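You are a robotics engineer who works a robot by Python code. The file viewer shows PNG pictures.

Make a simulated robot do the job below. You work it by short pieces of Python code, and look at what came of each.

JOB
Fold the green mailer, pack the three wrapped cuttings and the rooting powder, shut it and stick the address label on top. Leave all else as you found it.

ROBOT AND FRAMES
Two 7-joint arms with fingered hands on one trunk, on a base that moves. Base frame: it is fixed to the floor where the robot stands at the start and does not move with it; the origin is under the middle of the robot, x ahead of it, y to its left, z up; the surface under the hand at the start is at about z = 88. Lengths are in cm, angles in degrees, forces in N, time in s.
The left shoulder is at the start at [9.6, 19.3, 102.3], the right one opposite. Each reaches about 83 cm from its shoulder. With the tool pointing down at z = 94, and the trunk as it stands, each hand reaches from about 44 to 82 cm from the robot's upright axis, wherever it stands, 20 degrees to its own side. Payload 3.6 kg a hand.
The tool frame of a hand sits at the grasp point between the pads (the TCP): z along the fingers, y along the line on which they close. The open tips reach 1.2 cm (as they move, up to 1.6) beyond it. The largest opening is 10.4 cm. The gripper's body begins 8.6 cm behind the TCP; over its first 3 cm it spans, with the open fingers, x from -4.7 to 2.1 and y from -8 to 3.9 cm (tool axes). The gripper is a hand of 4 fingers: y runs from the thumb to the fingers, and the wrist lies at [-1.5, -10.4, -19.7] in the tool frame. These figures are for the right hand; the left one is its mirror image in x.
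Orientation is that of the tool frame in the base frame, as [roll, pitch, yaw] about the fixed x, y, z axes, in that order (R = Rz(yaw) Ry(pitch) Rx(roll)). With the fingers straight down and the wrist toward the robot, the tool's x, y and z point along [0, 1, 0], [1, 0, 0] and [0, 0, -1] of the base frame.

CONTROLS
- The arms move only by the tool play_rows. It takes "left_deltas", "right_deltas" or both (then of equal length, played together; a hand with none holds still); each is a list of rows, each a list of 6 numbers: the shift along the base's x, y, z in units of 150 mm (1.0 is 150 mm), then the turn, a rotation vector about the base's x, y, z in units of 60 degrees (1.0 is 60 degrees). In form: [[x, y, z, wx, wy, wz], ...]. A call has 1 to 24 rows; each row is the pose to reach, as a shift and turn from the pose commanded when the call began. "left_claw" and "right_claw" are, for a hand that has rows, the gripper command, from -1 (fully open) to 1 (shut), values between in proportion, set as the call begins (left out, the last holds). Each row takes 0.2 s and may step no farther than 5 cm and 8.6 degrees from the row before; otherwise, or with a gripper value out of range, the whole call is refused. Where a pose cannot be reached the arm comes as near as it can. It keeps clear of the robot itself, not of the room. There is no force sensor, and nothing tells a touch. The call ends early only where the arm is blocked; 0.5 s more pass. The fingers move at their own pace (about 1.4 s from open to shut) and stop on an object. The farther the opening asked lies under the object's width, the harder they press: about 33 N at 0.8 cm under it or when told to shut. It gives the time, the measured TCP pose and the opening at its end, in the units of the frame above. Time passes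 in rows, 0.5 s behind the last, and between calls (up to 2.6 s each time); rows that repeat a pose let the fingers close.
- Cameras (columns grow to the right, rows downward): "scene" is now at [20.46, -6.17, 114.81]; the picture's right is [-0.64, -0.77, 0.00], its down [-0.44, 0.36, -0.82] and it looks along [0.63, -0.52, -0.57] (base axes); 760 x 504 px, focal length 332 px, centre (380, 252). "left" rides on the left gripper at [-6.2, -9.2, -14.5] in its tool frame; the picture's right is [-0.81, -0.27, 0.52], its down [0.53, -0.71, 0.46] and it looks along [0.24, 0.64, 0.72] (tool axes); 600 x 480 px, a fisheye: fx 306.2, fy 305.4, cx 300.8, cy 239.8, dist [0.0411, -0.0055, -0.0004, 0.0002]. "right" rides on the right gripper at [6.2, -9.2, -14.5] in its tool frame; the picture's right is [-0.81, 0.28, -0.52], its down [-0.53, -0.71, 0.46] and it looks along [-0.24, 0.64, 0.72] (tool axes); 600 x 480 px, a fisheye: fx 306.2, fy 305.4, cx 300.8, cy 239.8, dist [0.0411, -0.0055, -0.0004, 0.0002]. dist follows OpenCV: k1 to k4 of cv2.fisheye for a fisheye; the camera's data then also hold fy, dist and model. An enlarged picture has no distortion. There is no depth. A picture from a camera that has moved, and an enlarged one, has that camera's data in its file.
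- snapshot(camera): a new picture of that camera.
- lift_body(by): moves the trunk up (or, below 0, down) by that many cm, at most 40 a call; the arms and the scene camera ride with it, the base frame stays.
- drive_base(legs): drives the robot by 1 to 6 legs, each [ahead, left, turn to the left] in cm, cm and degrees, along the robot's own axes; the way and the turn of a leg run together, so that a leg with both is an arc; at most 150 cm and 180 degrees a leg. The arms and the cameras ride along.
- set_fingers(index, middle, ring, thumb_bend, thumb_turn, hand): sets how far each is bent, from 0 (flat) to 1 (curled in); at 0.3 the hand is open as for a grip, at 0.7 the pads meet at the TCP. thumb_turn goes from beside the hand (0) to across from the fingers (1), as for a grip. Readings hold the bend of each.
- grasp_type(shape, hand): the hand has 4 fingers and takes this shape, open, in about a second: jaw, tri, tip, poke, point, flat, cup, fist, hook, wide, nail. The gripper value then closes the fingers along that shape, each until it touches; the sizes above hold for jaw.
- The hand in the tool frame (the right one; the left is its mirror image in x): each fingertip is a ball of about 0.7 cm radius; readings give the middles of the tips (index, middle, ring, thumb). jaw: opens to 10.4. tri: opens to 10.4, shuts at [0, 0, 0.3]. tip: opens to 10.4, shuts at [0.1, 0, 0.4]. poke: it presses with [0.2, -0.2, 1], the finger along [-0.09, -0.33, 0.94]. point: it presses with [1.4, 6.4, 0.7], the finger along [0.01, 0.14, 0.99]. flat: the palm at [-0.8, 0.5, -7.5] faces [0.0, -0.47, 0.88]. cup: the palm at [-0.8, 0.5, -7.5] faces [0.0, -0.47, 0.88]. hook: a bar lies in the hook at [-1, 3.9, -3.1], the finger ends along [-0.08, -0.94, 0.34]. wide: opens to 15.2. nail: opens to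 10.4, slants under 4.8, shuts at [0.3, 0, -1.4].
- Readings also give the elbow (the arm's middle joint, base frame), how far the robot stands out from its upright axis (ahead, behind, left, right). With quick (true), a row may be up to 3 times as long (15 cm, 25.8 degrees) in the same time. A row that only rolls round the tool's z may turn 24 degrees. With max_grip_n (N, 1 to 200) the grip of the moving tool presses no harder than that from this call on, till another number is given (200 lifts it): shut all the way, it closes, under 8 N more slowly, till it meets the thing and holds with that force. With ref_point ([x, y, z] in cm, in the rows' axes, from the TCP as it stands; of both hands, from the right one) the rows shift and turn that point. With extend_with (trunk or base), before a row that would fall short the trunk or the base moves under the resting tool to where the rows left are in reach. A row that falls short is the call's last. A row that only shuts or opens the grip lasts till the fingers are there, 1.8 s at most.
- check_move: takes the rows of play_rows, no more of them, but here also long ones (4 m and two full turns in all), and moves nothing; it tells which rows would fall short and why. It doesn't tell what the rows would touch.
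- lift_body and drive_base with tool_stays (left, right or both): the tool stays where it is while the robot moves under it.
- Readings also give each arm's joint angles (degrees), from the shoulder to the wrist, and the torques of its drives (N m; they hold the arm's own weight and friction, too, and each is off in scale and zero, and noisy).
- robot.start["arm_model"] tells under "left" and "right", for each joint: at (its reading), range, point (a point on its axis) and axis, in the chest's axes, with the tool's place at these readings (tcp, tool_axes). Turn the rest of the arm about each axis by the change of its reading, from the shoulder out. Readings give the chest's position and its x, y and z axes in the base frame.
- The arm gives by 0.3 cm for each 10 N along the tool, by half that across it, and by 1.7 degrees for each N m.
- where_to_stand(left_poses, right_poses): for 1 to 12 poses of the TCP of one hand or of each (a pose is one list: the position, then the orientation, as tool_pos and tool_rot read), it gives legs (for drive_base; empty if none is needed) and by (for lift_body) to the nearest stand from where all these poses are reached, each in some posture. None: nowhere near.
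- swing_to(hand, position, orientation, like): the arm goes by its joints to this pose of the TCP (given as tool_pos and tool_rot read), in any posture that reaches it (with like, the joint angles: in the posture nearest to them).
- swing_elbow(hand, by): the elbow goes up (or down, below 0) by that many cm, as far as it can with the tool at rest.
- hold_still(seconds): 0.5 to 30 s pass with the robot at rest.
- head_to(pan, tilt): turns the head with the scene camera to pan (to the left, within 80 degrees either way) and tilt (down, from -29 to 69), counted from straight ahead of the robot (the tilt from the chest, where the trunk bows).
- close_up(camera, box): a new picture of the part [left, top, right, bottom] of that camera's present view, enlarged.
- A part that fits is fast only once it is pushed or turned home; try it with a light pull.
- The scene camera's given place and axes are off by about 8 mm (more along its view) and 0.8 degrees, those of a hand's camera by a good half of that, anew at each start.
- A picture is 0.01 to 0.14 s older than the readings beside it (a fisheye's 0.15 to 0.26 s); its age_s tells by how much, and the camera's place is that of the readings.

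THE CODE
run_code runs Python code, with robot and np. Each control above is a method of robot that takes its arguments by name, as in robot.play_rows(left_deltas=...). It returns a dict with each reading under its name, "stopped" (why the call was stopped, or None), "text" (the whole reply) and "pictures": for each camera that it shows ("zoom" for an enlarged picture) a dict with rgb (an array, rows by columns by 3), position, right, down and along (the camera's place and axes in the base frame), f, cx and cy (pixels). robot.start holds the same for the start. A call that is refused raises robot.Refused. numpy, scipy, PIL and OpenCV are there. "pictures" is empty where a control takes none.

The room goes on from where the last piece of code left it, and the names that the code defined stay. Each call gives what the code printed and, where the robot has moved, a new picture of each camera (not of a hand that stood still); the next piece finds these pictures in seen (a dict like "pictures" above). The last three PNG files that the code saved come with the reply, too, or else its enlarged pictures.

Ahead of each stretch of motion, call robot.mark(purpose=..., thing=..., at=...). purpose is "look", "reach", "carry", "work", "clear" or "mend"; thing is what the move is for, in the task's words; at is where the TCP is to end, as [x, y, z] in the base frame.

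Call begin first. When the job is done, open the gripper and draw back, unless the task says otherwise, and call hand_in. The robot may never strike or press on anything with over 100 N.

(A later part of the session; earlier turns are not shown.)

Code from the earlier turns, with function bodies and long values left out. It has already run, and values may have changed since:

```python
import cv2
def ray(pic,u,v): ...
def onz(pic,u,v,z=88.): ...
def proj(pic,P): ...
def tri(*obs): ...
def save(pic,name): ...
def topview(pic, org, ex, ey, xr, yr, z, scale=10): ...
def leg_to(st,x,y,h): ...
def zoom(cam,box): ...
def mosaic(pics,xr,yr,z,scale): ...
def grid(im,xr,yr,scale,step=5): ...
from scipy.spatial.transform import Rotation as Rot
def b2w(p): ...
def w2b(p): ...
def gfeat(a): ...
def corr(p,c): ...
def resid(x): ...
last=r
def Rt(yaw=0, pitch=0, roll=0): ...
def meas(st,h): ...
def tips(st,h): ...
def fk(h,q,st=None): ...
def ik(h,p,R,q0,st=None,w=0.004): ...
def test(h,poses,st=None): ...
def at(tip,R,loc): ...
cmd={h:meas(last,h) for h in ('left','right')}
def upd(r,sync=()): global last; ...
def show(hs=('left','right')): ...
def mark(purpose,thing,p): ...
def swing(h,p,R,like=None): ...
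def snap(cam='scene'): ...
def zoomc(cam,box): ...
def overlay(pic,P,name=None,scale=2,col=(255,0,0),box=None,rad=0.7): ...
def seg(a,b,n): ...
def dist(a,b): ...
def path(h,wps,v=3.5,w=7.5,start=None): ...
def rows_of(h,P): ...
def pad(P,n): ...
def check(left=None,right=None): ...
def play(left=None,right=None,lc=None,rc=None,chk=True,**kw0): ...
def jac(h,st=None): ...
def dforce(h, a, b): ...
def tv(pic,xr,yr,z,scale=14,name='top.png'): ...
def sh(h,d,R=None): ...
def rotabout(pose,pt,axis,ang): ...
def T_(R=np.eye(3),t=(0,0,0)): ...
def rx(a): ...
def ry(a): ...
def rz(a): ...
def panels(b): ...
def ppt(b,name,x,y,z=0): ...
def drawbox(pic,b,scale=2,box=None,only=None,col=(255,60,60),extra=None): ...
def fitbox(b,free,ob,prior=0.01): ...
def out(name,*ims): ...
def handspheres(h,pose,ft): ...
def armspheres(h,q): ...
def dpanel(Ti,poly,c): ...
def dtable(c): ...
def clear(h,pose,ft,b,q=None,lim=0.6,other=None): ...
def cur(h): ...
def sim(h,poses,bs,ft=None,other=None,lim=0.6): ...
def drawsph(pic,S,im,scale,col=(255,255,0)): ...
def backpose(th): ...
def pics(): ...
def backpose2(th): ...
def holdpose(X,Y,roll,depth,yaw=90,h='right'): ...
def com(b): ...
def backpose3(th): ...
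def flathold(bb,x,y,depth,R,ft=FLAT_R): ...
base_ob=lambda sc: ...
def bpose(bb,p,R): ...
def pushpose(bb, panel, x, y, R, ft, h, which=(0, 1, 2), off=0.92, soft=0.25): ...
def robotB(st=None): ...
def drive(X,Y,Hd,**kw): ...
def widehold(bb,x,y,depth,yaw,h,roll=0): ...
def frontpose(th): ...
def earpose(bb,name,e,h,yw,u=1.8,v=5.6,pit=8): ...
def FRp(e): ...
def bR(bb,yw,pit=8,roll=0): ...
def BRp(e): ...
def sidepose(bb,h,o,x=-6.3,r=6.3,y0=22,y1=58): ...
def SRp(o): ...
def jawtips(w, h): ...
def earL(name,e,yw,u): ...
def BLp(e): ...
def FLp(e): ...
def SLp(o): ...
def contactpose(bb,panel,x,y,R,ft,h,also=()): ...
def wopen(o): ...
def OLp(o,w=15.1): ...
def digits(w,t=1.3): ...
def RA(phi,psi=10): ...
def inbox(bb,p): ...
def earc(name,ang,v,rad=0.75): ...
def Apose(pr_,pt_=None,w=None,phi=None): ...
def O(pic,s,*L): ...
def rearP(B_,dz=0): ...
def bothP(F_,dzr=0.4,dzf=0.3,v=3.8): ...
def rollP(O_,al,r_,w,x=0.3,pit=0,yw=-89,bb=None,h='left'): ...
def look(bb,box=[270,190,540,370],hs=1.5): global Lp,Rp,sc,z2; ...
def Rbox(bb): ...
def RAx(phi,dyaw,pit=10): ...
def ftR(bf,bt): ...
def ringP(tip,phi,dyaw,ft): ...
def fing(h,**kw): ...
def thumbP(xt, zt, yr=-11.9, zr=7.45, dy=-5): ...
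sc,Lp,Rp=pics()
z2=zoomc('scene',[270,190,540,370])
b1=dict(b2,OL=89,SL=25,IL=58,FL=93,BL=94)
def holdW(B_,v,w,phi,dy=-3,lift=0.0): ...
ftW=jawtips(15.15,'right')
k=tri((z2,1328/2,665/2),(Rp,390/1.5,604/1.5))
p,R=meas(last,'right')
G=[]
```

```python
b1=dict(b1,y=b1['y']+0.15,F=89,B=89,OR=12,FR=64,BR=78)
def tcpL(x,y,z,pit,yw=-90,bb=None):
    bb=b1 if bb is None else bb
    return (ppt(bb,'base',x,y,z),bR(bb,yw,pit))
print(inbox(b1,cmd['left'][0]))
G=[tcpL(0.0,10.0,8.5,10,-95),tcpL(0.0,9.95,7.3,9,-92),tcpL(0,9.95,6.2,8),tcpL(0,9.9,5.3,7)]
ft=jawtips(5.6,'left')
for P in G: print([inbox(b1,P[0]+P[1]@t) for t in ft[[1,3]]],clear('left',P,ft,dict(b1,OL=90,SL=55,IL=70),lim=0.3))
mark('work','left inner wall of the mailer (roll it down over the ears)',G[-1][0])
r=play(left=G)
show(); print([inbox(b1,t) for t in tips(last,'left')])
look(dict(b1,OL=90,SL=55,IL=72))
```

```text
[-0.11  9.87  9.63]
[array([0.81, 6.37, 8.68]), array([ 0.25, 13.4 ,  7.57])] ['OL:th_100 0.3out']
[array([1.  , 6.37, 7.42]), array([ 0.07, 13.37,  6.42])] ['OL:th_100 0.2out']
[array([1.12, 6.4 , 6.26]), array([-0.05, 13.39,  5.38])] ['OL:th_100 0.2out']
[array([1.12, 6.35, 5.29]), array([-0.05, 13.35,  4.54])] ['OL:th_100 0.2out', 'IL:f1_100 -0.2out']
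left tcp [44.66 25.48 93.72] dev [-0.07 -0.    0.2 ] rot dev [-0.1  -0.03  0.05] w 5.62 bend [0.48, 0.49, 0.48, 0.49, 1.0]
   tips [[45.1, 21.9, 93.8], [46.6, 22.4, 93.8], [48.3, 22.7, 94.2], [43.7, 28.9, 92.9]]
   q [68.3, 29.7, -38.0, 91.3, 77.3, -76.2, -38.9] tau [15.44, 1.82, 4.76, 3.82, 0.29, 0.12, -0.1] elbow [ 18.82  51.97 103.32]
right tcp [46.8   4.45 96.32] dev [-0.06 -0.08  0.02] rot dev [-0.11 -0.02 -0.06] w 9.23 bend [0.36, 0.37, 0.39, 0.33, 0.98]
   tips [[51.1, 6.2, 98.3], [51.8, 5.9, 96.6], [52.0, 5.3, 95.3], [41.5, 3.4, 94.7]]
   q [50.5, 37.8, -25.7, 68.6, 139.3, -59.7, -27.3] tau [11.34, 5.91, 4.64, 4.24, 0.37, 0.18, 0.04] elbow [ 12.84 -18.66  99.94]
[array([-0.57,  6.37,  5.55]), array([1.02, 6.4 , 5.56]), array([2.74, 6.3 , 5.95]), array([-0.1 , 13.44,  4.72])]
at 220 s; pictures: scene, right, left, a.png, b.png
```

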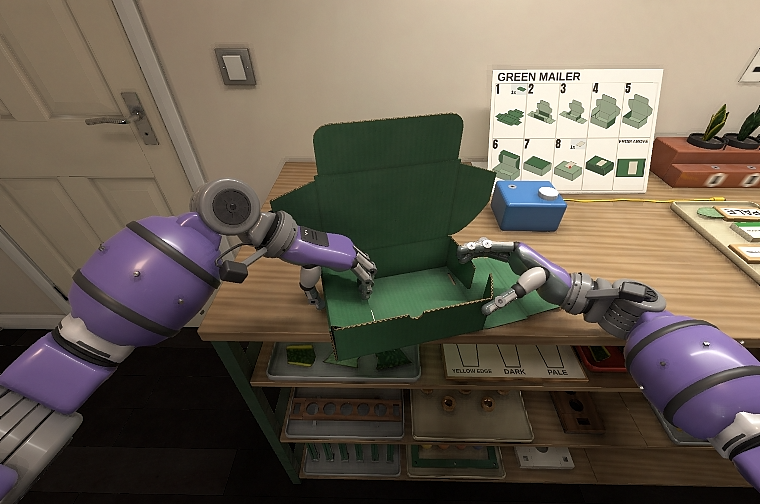

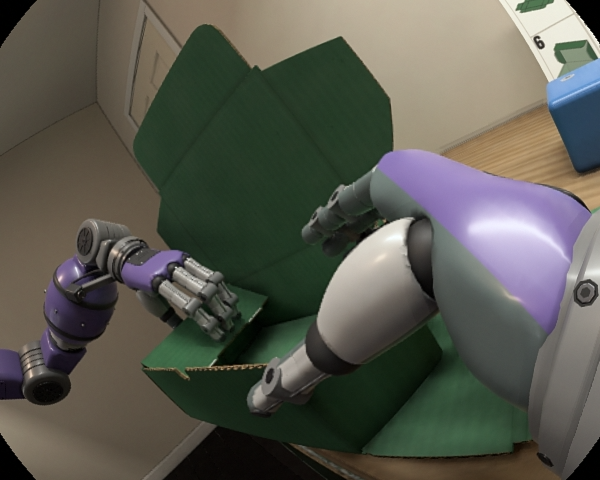

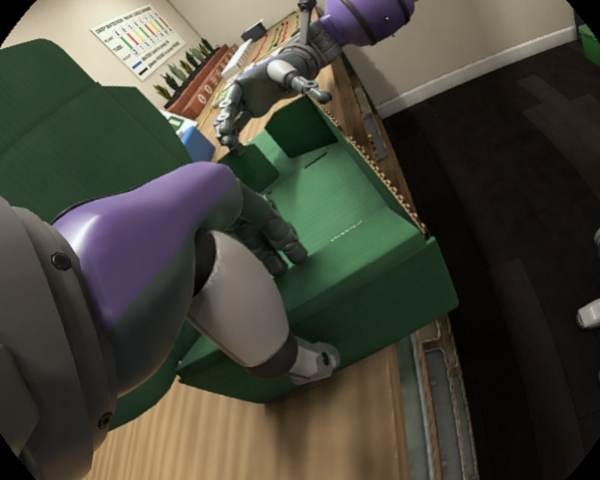

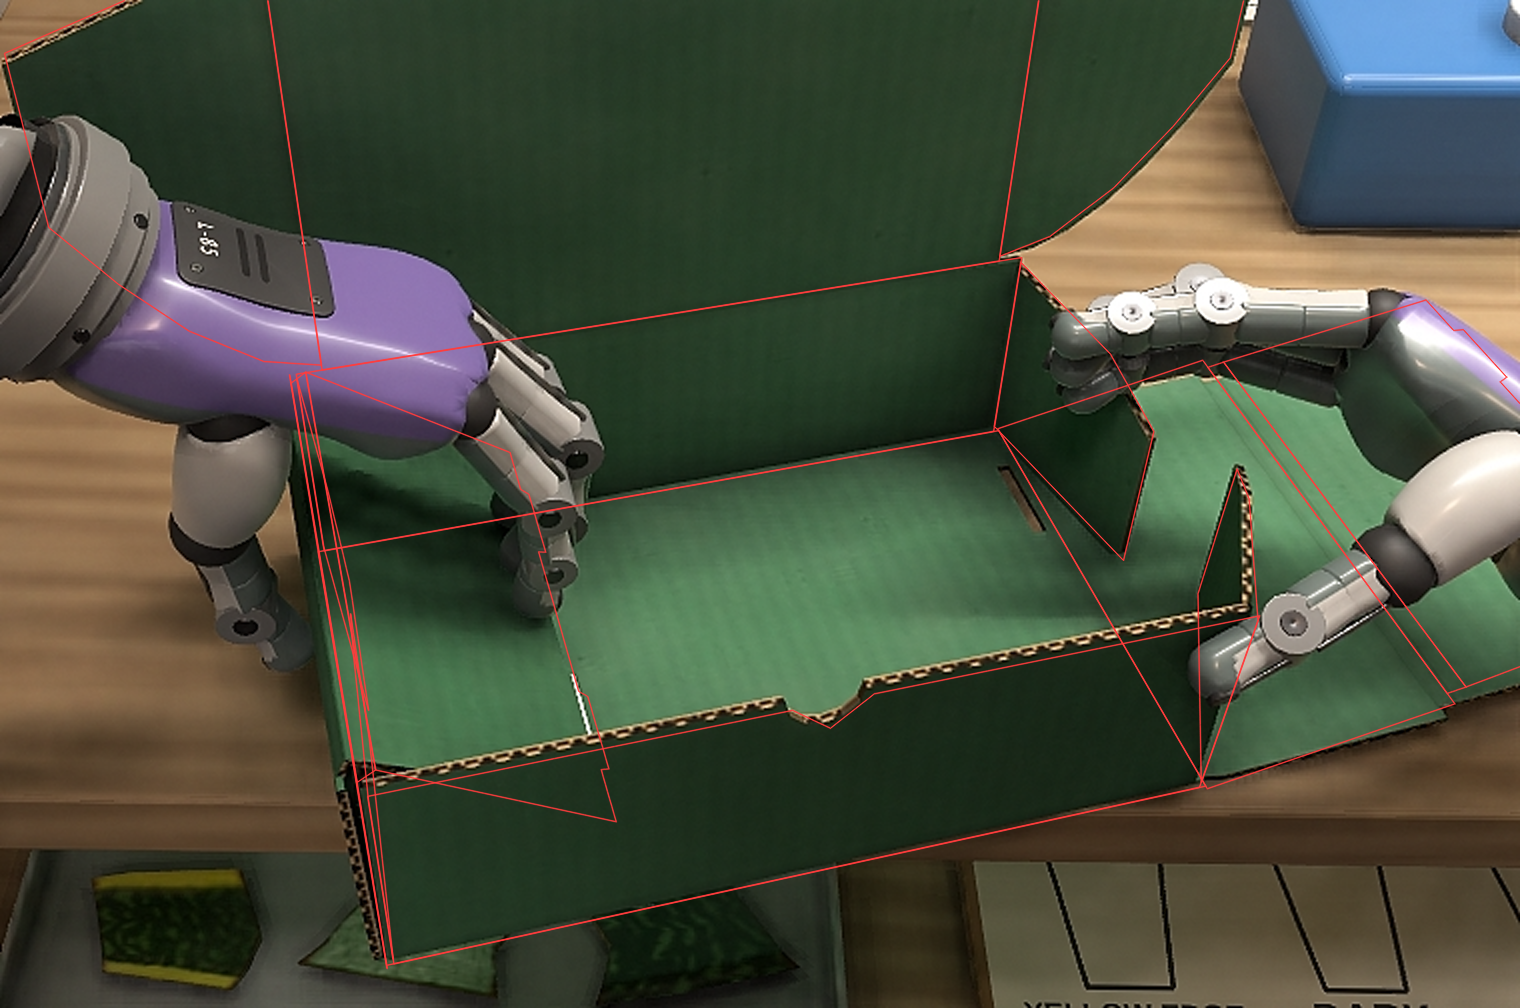

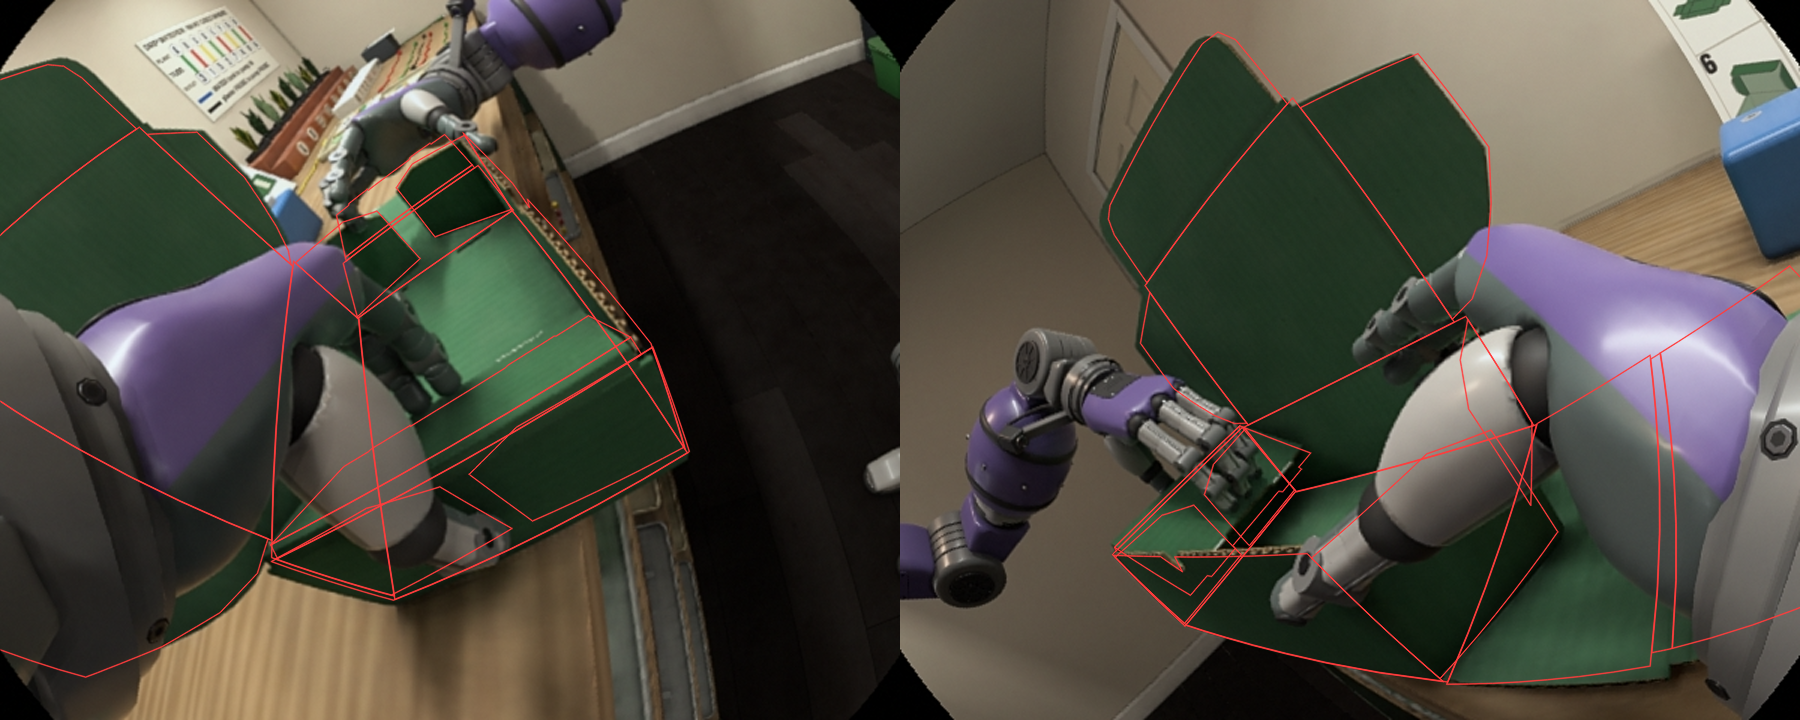

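```python
G=[tcpL(0,10.7,5.0,6),tcpL(0,11.35,4.4,4),tcpL(0,11.75,3.8,2),tcpL(0,11.95,3.4,0)]
ft=jawtips(1.0,'left')
print(clear('left',G[-1],ft,dict(b1,OL=90,SL=88,IL=92),lim=0.8))
mark('work','left inner wall of the mailer (pinch it against the ears so the tabs drop in)',G[-1][0])
r=play(left=G+[G[-1]]*3,lc=1,max_grip_n=25)
print(r['text'][:600])
show(); print([inbox(b1,t) for t in tips(last,'left')])
look(dict(b1,OL=90,SL=88,IL=92))
```

```text
['FL:f0_100 0.2in', 'BL:f1_100 0.1in', 'OL:th_100 0.0out', 'IL:f0_100 -0.0out']
t: 221.9
left_tool_pos: [49.39, -16.63, 91.64]
left_tool_rot: [180.0, -0.1, -35.5]
left_grip_width: 3.18
left_shape: wide
left_bend: [0.58, 0.58, 0.59, 0.6, 1.0]
left_fingertips: [[-0.59, 2.24, 0.45], [1.05, 2.25, 0.26], [2.79, 2.05, 0.04], [-0.07, -1.8, 0.18]]
left_joint angles: [69.2, 30.8, -40.8, 90.9, 73.9, -79.1, -37.9]
left_joint torques: [15.57, 1.93, 5.62, 4.26, 0.43, 0.5, -0.12]
left_elbow: [52.6, 18.68, 104.06]
right_tool_pos: [33.34, -33.42, 96.29]
right_tool_rot: [121.7, -70.6, 110.5]
right_grip_width: 12.15
right_shape: wide
right_bend: [0.27, 0.26, 0.25, 0.02, 0.98]
right_fingert
left tcp [44.25 27.53 91.64] dev [0.04 0.06 0.02] rot dev [ 0.03 -0.1   0.25] w 3.18 bend [0.58, 0.58, 0.59, 0.6, 1.0]
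   tips [[44.3, 25.2, 91.2], [45.8, 25.6, 91.4], [47.5, 26.3, 91.6], [43.7, 29.3, 91.5]]
   q [69.2, 30.8, -40.8, 90.9, 73.9, -79.1, -37.9] tau [15.57, 1.93, 5.62, 4.26, 0.43, 0.5, -0.12] elbow [ 19.04  52.47 104.06]
right tcp [46.99  4.47 96.29] dev [ 0.13 -0.06 -0.01] rot dev [-0.11  0.3  -0.08] w 12.15 bend [0.27, 0.26, 0.25, 0.02, 0.98]
   tips [[53.0, 5.9, 98.8], [53.6, 5.9, 97.1], [54.3, 5.3, 95.8], [40.9, 2.6, 94.5]]
   q [50.5, 37.8, -25.9, 68.6, 139.3, -59.5, -27.0] tau [13.27, 6.28, 5.73, 4.75, 0.85, -0.13, -0.06] elbow [ 12.73 -18.8  100.28]
[array([-0.52,  9.76,  2.97]), array([1.12, 9.76, 3.16]), array([2.86, 9.96, 3.38]), array([-0.02, 13.8 ,  3.24])]
at 222 s; pictures: scene, right, left, a.png, b.png
```

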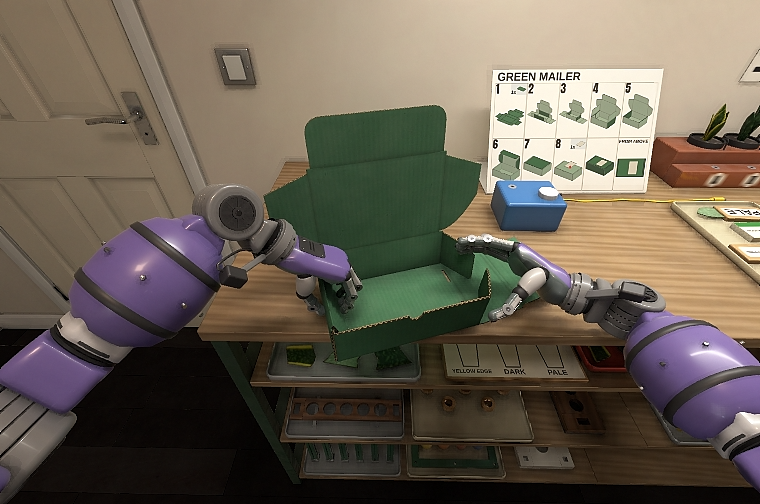

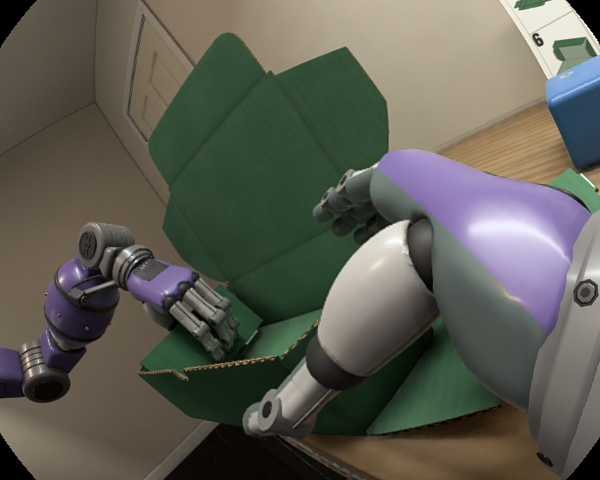

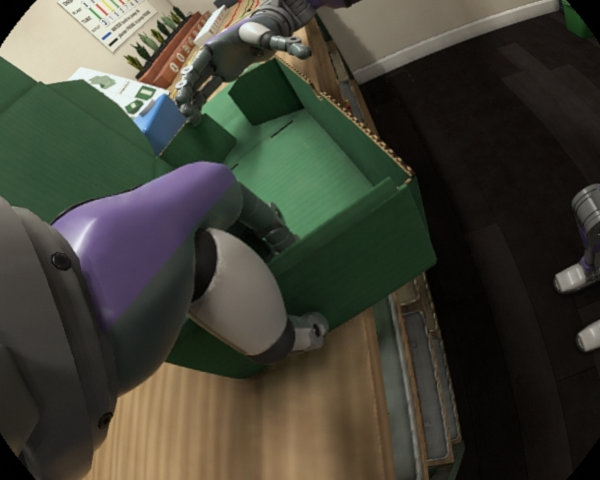

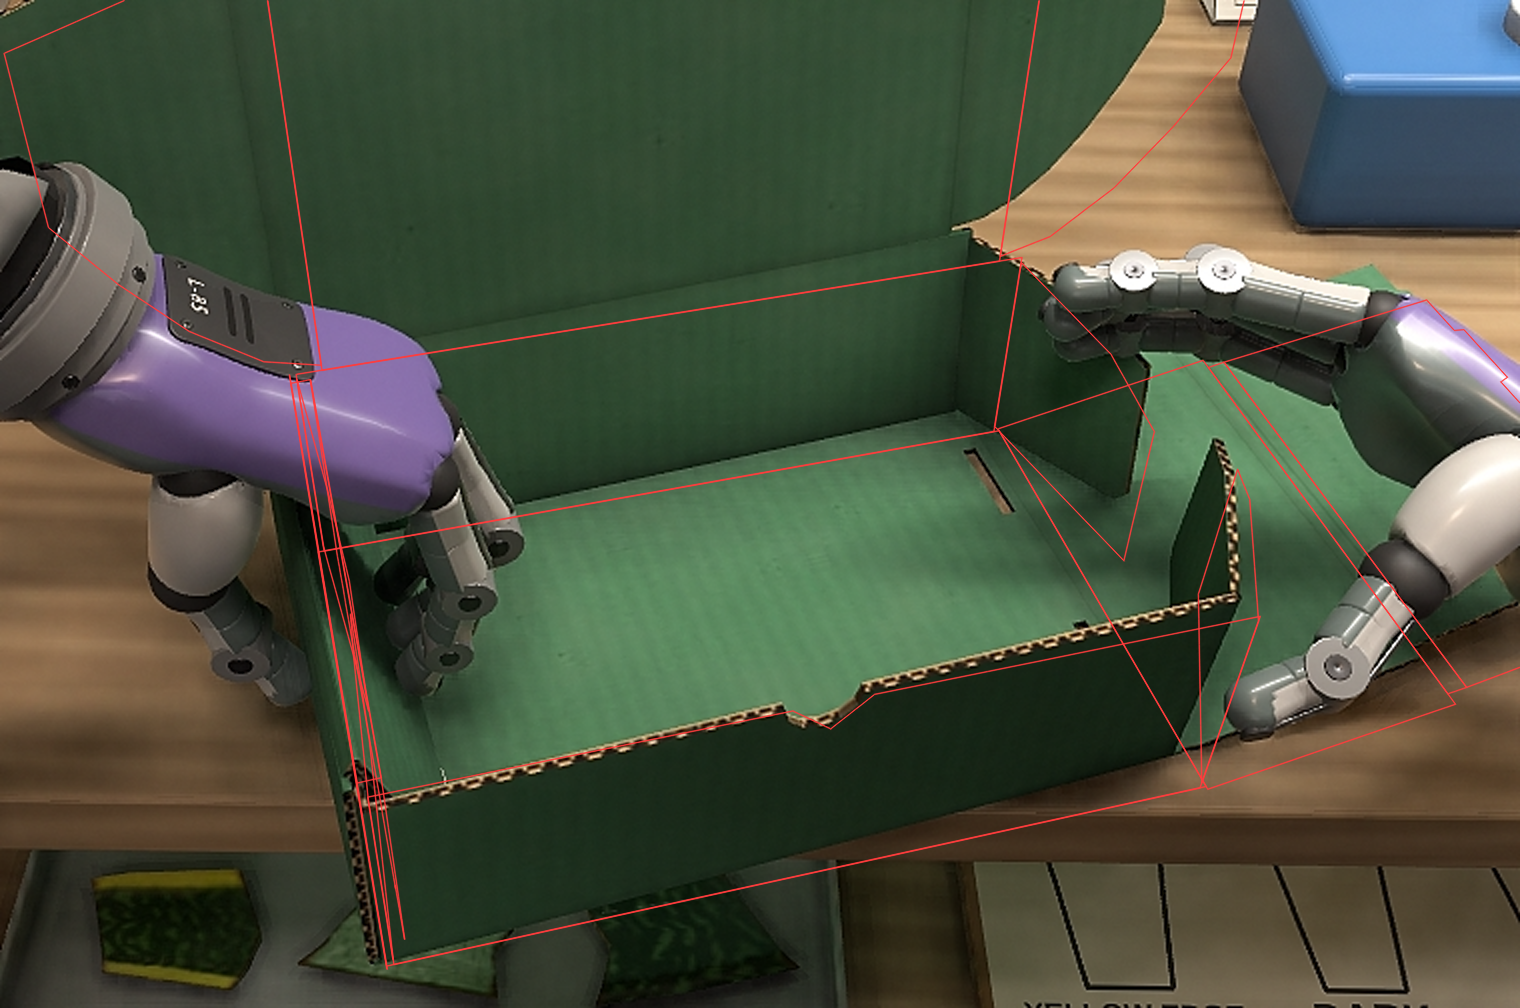

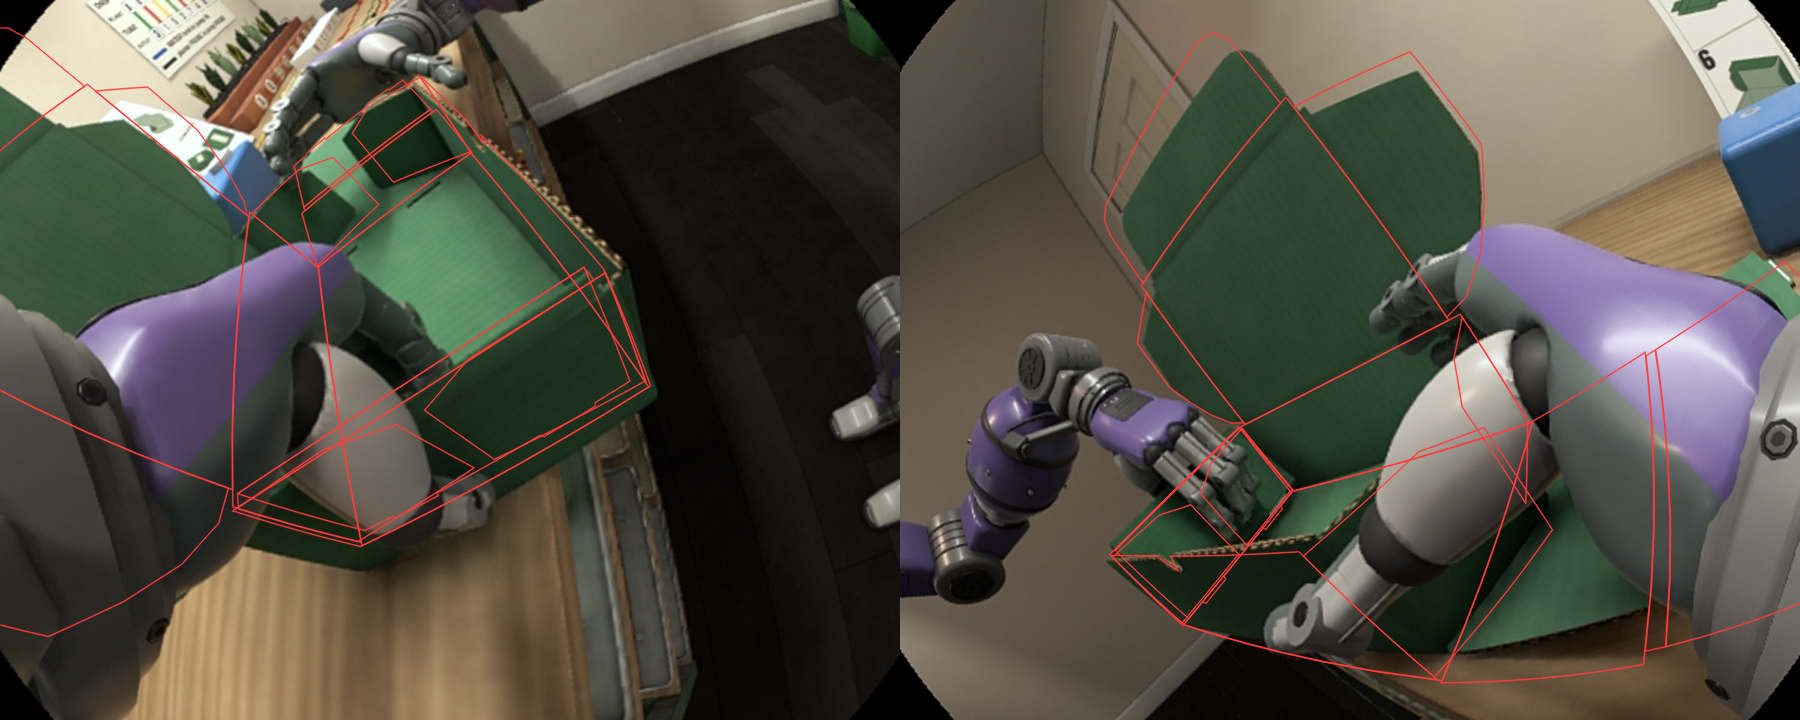

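```python
bb=dict(b1,OL=88,SL=70,IL=100,yaw=b1['yaw']+3,B=82,F=85,x=b1['x']+0.6,y=b1['y']+0.5)
look(bb)
```

```text
at 224 s; pictures: a.png, b.png
```

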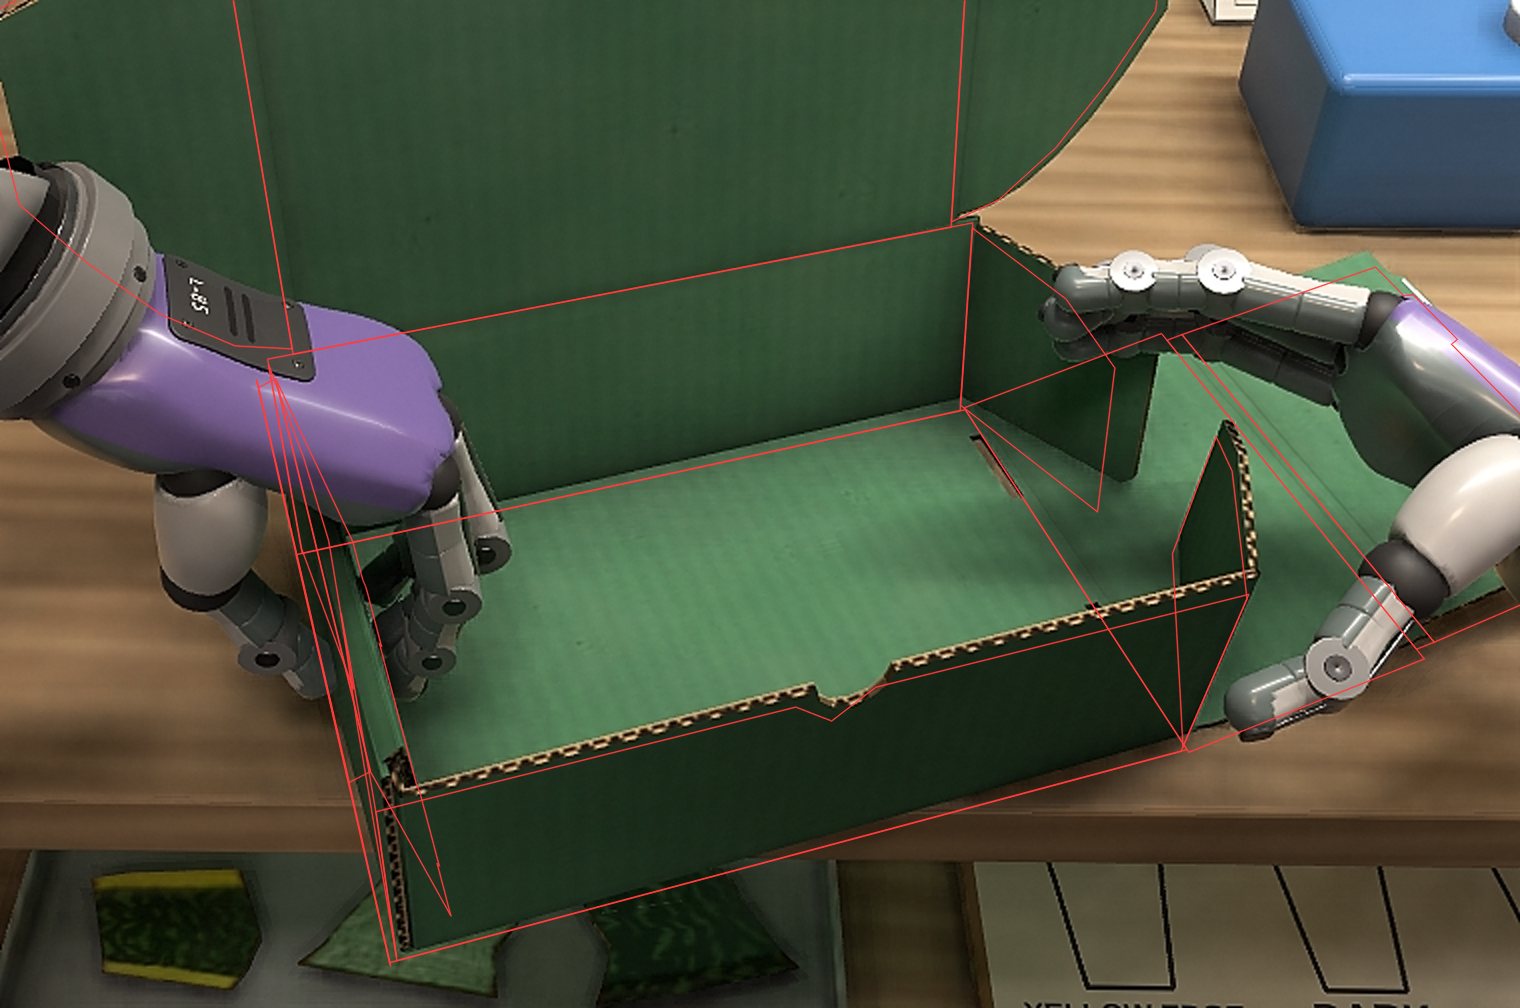

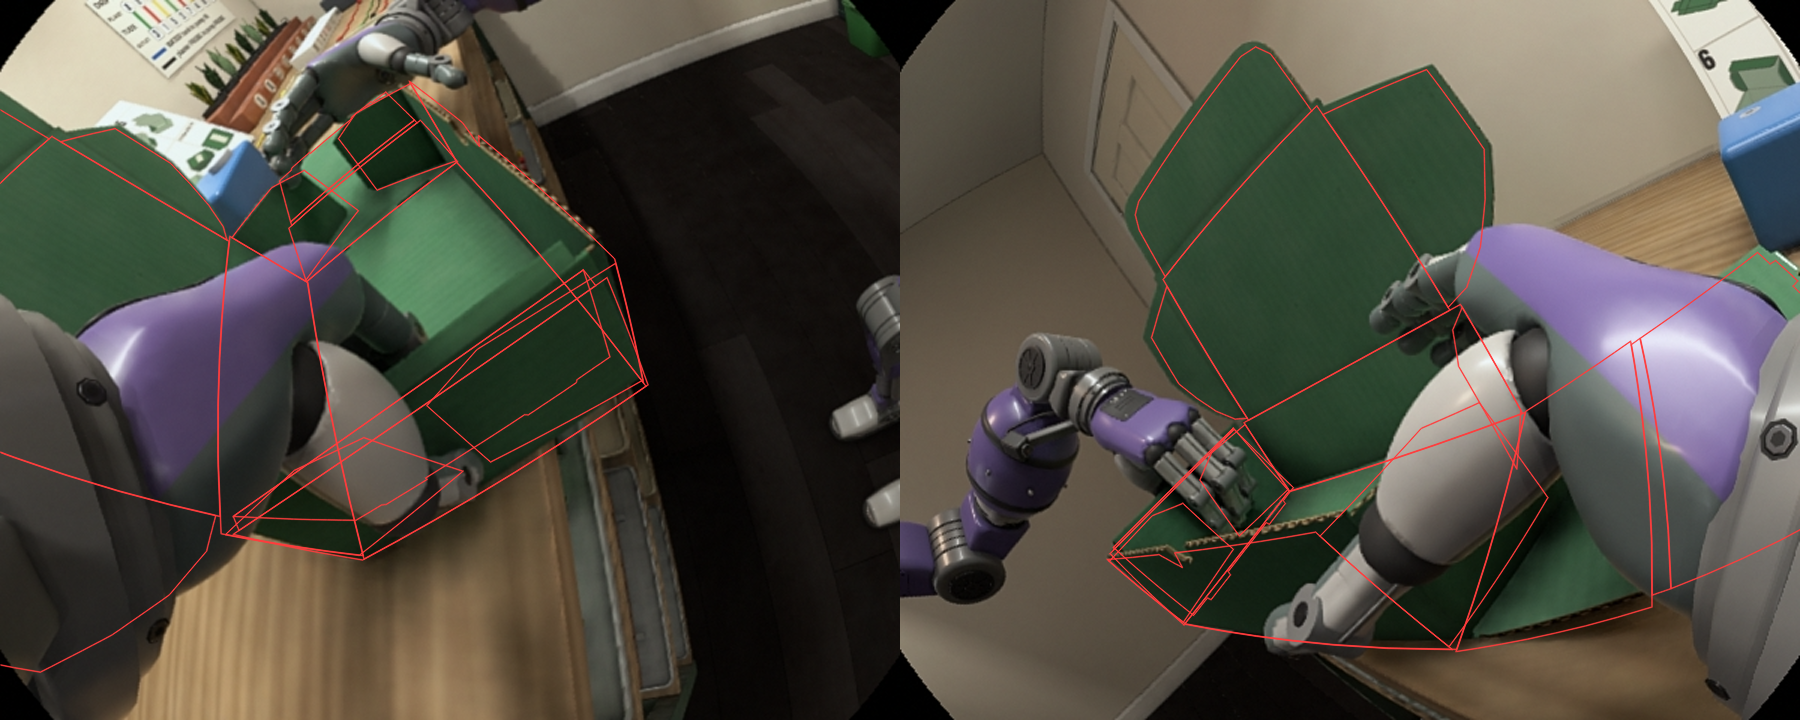

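```python
za=zoomc('scene',[320,305,370,365])
zb=zoomc('right',[170,280,290,390])
zc=zoomc('left',[340,130,440,230])
out('a.png',cv2.resize(za['rgb'],None,fx=1.5,fy=1.5))
out('b.png',cv2.resize(zb['rgb'],None,fx=1.5,fy=1.5),cv2.resize(zc['rgb'],None,fx=1.5,fy=1.5))
```

```text
at 224 s; pictures: a.png, b.png
```

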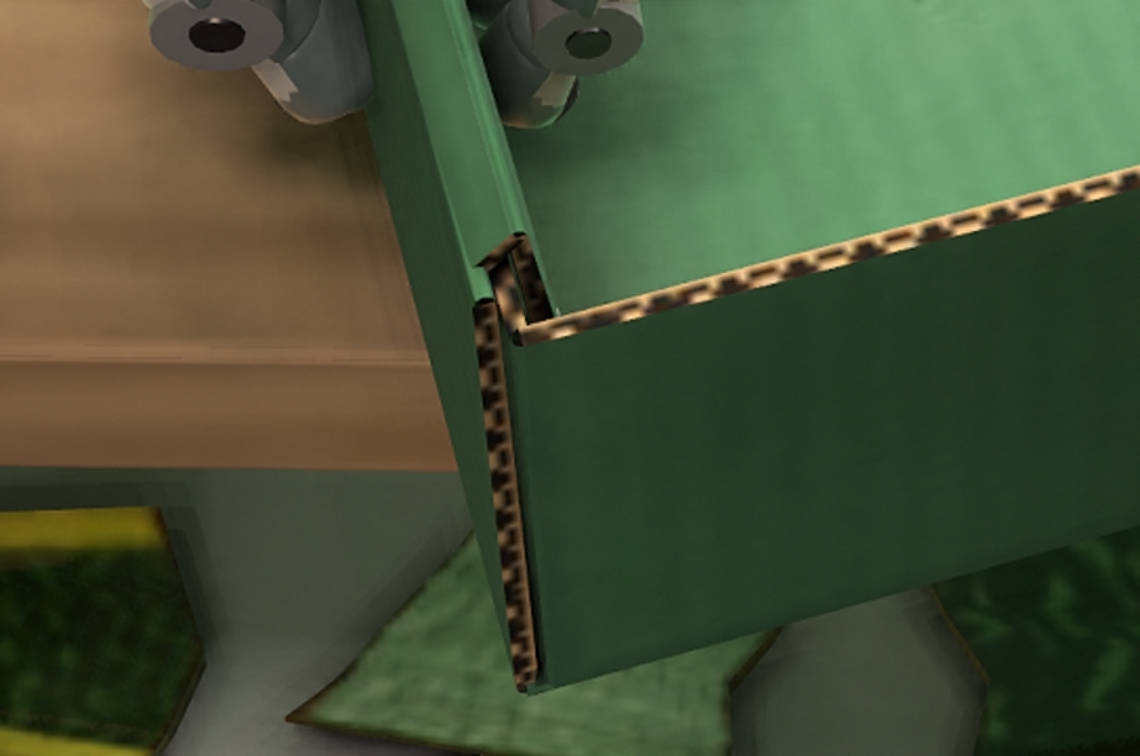

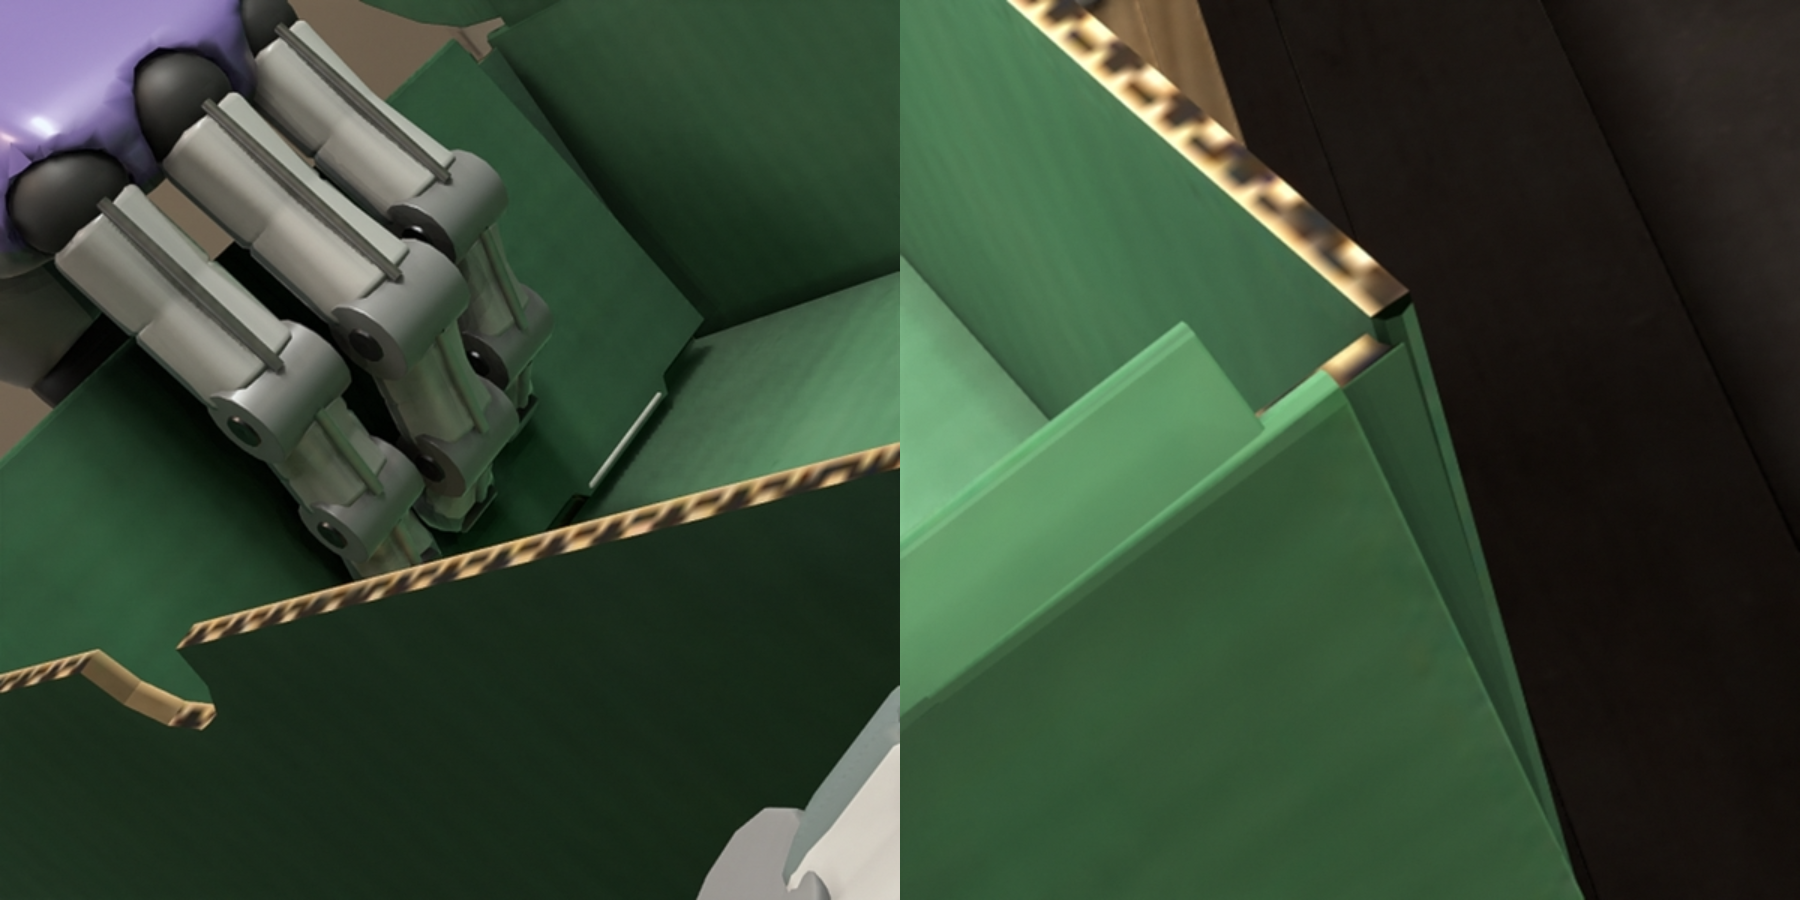

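```python
ob=O(z2,2,('base',7.9,-12.2,965,398),('B',7.8,-12,975,220),('F',-7.8,12,405,788),('F',-7.8,-12,1253,571),('FR',-6.05,-7.4,1226,423),('FR',-.3,-7.4,1177,545),('BR',.3,-7.4,1125,481),('base',-7.9,12.2,412,946),('IR',7.35,-7.65,1368,253))
ob+=O(Rp,1.5,('DR',12.3,-6.9,1433-900,66),('DR',6.7,-6.9,1491-900,148),('F',-7.8,12,1110-900,553))
b2=fitbox(dict(bb,OL=91,SL=55,IL=124,FL=91,BL=91),['x','y','yaw','F','B','FR','BR','OR'],ob)
b1=b2
def moveb(pose,ba,bb_):
    Ta=panels(ba)['base'][0]; Tb=panels(bb_)['base'][0]; M=Tb@np.linalg.inv(Ta)
    return (M[:3,:3]@pose[0]+M[:3,3],M[:3,:3]@pose[1])
def blend(ba,bb_,t): return {k:(1-t)*ba[k]+t*bb_[k] for k in ba}
bN=dict(b1,x=52.5,y=17,yaw=0)
print(inbox(b1,cmd['left'][0]))
LN=moveb(cmd['left'],b1,bN); print(LN[0])
def ringPb(bb_,tip,phi,dyaw,ft,pit=10,h='right'):
    c,s=np.cos(np.radians(pit)),np.sin(np.radians(pit))
    R0_=np.array([[0,s,c],[1,0,0],[0,c,-s]]).T
    R=Rot.from_euler('z',dyaw,degrees=True).as_matrix()@R0_@Rot.from_euler('z',-phi,degrees=True).as_matrix()
    if h=='left':
        M=np.diag([1,-1,1.]); R=M@R@np.diag([-1,1,1.])
    R=Rbox(bb_)@R
    return (ppt(bb_,'base',*tip)-R@ft[2],R)
ftr=jawtips(10.3,'right')
for dy,pit in ((0,12),(-15,12),(0,25),(-15,25),(-30,25)):
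    P=ringPb(bN,(-4.6,12.7,9.0),0,dy,ftr,pit)
    q,e=ik('right',*P,np.array(last['right_joint angles'],float))[:2] if False else (None,None)
    print(dy,pit,inbox(bN,P[0]))
    sim('right',[P],[bN],ft=ftr,other=handspheres('left',LN,jawtips(1.0,'left')),lim=1.5)
```

```text
{'x': 48.31, 'y': 16.04, 'yaw': 18.68, 'F': 86.86, 'B': 81.96, 'FR': 62.25, 'BR': 68.87, 'OR': 11.72} res [0.4 1.6 1.5 0.6 0.7 1.  0.5 1.  0.5 0.3 2.7 1.9]
[-0.23 12.14  3.4 ]
[52.27 29.14 91.62]
0 12 [-10.47  13.32  11.68]
0 [42.  30.3 99.9] e0.0 [ 34   1 -21 109  45 -46  47] ['F:f2_0 1.1in', 'FL:f2_100 0.8out', 'OL:f2_100 0.5out', 'SL:f2_100 0.4out', 'IL:f2_75 0.6out', 'HAND:f1_75/palm 0.6']
-15 12 [-10.11  14.81  11.68]
0 [42.4 31.8 99.9] e0.0 [ 70  28 -79 113 159  45 -23] ['F:f2_0 1.3out', 'FL:f2_100 0.8out', 'OL:f2_100 0.5out', 'SL:f2_100 0.4out', 'IL:f2_75 0.6out', 'HAND:f1_75/palm 1.0']
0 25 [-10.47  13.9   11.47]
0 [42.  30.9 99.7] e0.0 [ 39   1 -25 112  31 -58  55] ['FL:f2_100 0.8out', 'OL:f2_100 0.5out', 'SL:f2_100 0.4out', 'IL:f2_100 0.7in', 'HAND:f1_75/palm 0.6']
-15 25 [-9.96 15.38 11.47]
0 [42.5 32.4 99.7] e2.1 [ 118   17 -130  113  164   59   20] ['FL:f2_100 0.8out', 'OL:f2_100 0.5out', 'SL:f2_100 0.4out', 'IL:f2_100 0.7in', 'HAND:f1_75/palm 0.9']
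-30 25 [-9.08 16.68 11.47]
0 [43.4 33.7 99.7] e0.0 [ 42  -1 -48 112 157  64 -73] ['FL:f2_100 0.8out', 'OL:f2_100 0.5out', 'SL:f2_100 0.4out', 'IL:f2_100 0.7in', 'HAND:f0_100/th_0 0.6']
at 224 s; pictures: none, as the robot has not moved
```

```python
def tipP(bb_,tip,yw,pit,ft,k=1,roll=0):
    R=bR(bb_,yw,pit,roll); return (ppt(bb_,'base',*tip)-R@ft[k],R)
ftr=jawtips(10.3,'right'); ftl=jawtips(1.0,'left')
oth=handspheres('left',LN,ftl)
for yw,pit in ((40,15),(50,10),(30,20)):
    P=tipP(bN,(-5.2,11.5,9.0),yw,pit,ftr)
    print(yw,pit,[inbox(bN,P[0]+P[1]@t) for t in ftr])
    sim('right',[P],[bN],ft=ftr,other=oth,lim=2.0)
PP=tipP(bN,(-5.2,11.5,11.3),40,15,ftr)
up1=sh('right',[-0.5,-0.3,3.2]); 
mid=tipP(bN,(-3.0,-1,15.0),20,15,ftr); mid=(mid[0],seg(cmd['right'],PP,2)[0][1])
PR=path('right',[up1,mid,PP])
n=len(PR); print(n)
ts=np.clip((np.arange(1,n+1)-2)/7,0,1); ts=3*ts**2-2*ts**3
bs=[blend(b1,bN,t) for t in ts]
PL=[moveb(cmd['left'],b1,b) for b in bs]
sim('right',PR,bs,ft=ftr,other=oth,lim=1.2)
sim('left',PL[::3],bs[::3],ft=ftl,lim=0.0)
print(check(left=PL,right=PR))
```

```text
40 15 [array([-6.31, 12.81,  9.03]), array([-5.2, 11.5,  9. ]), array([-4.23, 10.18,  9.39]), array([-14.66,   5.09,   6.07])]
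0 [42.2 25.7 96. ] e0.0 [ 60  16 -46 114  25 -74  21] ['F:f0_100 1.8in', 'FL:f1_100 0.8in', 'OL:f1_100 0.6in', 'SL:f1_100 -0.0out', 'IL:f1_100 0.1out', 'HAND:f2_75/palm 1.0']
50 10 [array([-6.52, 12.6 ,  9.03]), array([-5.2, 11.5,  9. ]), array([-4.  , 10.4 ,  9.39]), array([-13.54,   3.38,   7.07])]
0 [42.7 24.7 96.5] e0.0 [ 68  21 -49 109  42 -73  13] ['F:f0_100 1.6in', 'FL:f1_100 0.8in', 'OL:f0_100 0.5out', 'SL:f1_100 -0.0out', 'IL:f1_100 0.1out', 'HAND:f2_75/palm 0.5']
30 20 [array([-6.07, 12.98,  9.03]), array([-5.2, 11.5,  9. ]), array([-4.5 , 10.02,  9.38]), array([-15.37,   6.98,   5.09])]
0 [41.9 26.7 95.5] e0.0 [ 51  10 -44 117   6 -76  25] ['FL:f1_100 0.8in', 'OL:f1_100 0.6in', 'SL:f1_100 -0.0out', 'IL:f1_100 0.1out', 'HAND:f2_100/f0_0 1.5']
13
0 [46.4  4.2 99.5] e0.0 [ 46  33 -11  75 125 -64 -15] []
1 [45.9  6.  99.9] e0.0 [ 45  31  -8  82 114 -63 -11] []
2 [ 45.5   7.8 100.3] e0.0 [ 45  30  -8  88 106 -61  -8] []
3 [ 45.    9.7 100.8] e0.0 [ 45  31 -10  94  99 -59  -4] []
4 [ 44.6  11.5 101.2] e0.0 [ 47  32 -13 100  92 -58   1] []
5 [ 44.1  13.3 101.6] e0.0 [ 49  32 -17 104  84 -57   6] []
6 [ 43.7  15.1 102. ] e0.0 [ 51  32 -20 109  75 -58  11] []
7 [ 43.4  16.8 101.4] e0.0 [ 53  31 -25 112  67 -59  15] []
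8 [ 43.2  18.6 100.8] e0.0 [ 56  30 -29 114  58 -61  18] []
9 [ 42.9  20.4 100.2] e0.0 [ 58  28 -34 115  50 -64  21] []
10 [42.7 22.1 99.6] e0.0 [ 61  26 -40 116  42 -67  24] ['HAND:f1_100/f0_0 2.7']
11 [42.4 23.9 99. ] e0.0 [ 65  24 -46 116  35 -71  26] ['HAND:f2_100/f0_0 1.7']
12 [42.2 25.7 98.3] e0.0 [ 69  21 -53 116  29 -74  29] ['HAND:f2_100/palm 1.1']
0 [44.2 27.5 91.6] e0.0 [ 72  33 -45  91  77 -76 -37] ['IL:f0_100 -0.3out']
1 [45.8 27.9 91.6] e0.0 [ 76  32 -49  84  82 -75 -44] ['IL:f0_100 -0.3out']
2 [50.7 28.9 91.6] e0.0 [ 87  24 -54  58  91 -81 -68] ['IL:f0_100 -0.3out']
3 [52.3 29.1 91.6] e0.0 [ 92  19 -59  45  95 -82 -77] ['IL:f0_100 -0.3out']
4 [52.3 29.1 91.6] e0.0 [ 93  20 -62  45  98 -81 -77] ['IL:f0_100 -0.3out']
True
at 224 s; pictures: scene, left
```

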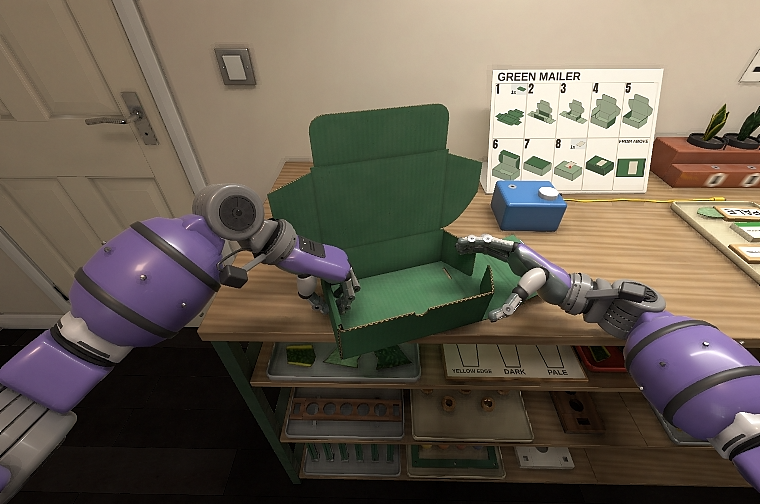

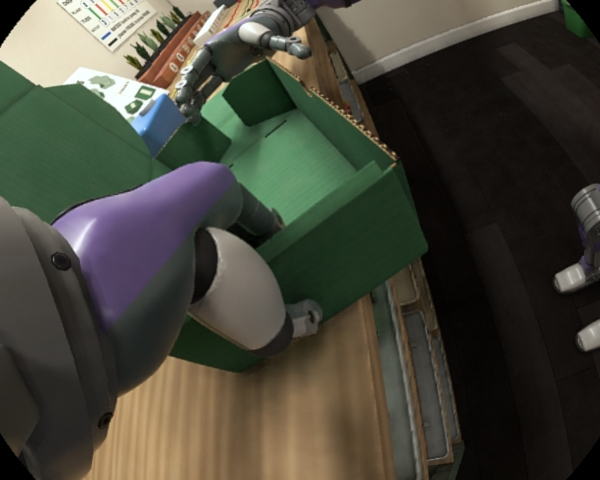

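```python
bN=dict(b1,x=51.3,y=17,yaw=0)
PP=tipP(bN,(-5.3,11.5,11.3),30,20,ftr)
mid=tipP(bN,(-3.0,-1,15.0),20,15,ftr); mid=(mid[0],seg(cmd['right'],PP,2)[0][1])
up1=sh('right',[-0.5,-0.3,3.2])
PR=path('right',[up1,mid,PP]); n=len(PR)
ts=np.clip((np.arange(1,n+1)-2)/7,0,1); ts=3*ts**2-2*ts**3
bs=[blend(b1,bN,t) for t in ts]
PL=[moveb(cmd['left'],b1,b) for b in bs]
oth=handspheres('left',PL[-1],ftl)
for P,b in zip(PR,bs):
    c=clear('right',P,ftr,b,lim=0.8,other=oth)
    if c: print(c)
mark('reach','top of the left side wall (box slid fully onto the bench on the way)',PP[0])
r=play(left=PL,right=PR,rc=1-2*10.3/15.2)
show(); print([inbox(bN,t) for t in tips(last,'left')],[inbox(bN,t) for t in tips(last,'right')])
look(bN)
```

```text
['HAND:f1_100/f0_0 2.8']
['HAND:f1_100/palm 2.0']
['HAND:f2_100/palm 1.5']
left tcp [51.19 29.02 91.68] dev [ 0.12 -0.12  0.06] rot dev [ 0.11  0.09 -0.07] w 1.56 bend [0.65, 0.66, 0.67, 0.66, 1.0]
   tips [[50.4, 27.7, 91.4], [52.2, 27.6, 91.5], [54.0, 27.5, 91.8], [51.2, 29.6, 91.7]]
   q [84.9, 18.5, -43.3, 52.4, 81.8, -88.6, -73.8] tau [19.37, 1.16, 4.36, 4.34, 0.74, 0.11, -0.1] elbow [ 25.02  46.18 109.31]
right tcp [40.75 26.51 97.91] dev [ 0.19 -0.15  0.07] rot dev [-0.14  0.04 -0.  ] w 9.95 bend [0.32, 0.31, 0.3, 0.34, 0.97]
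   tips [[45.2, 29.8, 99.6], [46.1, 28.3, 99.5], [46.9, 27.0, 99.9], [36.0, 23.8, 95.7]]
   q [75.7, 23.8, -68.8, 121.1, 14.8, -75.8, 54.4] tau [13.82, -1.11, 6.77, 3.23, -0.68, 0.48, -0.01] elbow [ 23.26 -10.52 104.53]
[array([-0.85, 10.75,  3.19]), array([ 0.87, 10.57,  3.28]), array([ 2.66, 10.52,  3.58]), array([-0.08, 12.65,  3.47])] [array([-6.09, 12.8 , 11.42]), array([-5.15, 11.3 , 11.3 ]), array([-4.41,  9.99, 11.71]), array([-15.31,   6.82,   7.47])]
at 227 s; pictures: scene, right, left, a.png, b.png
```

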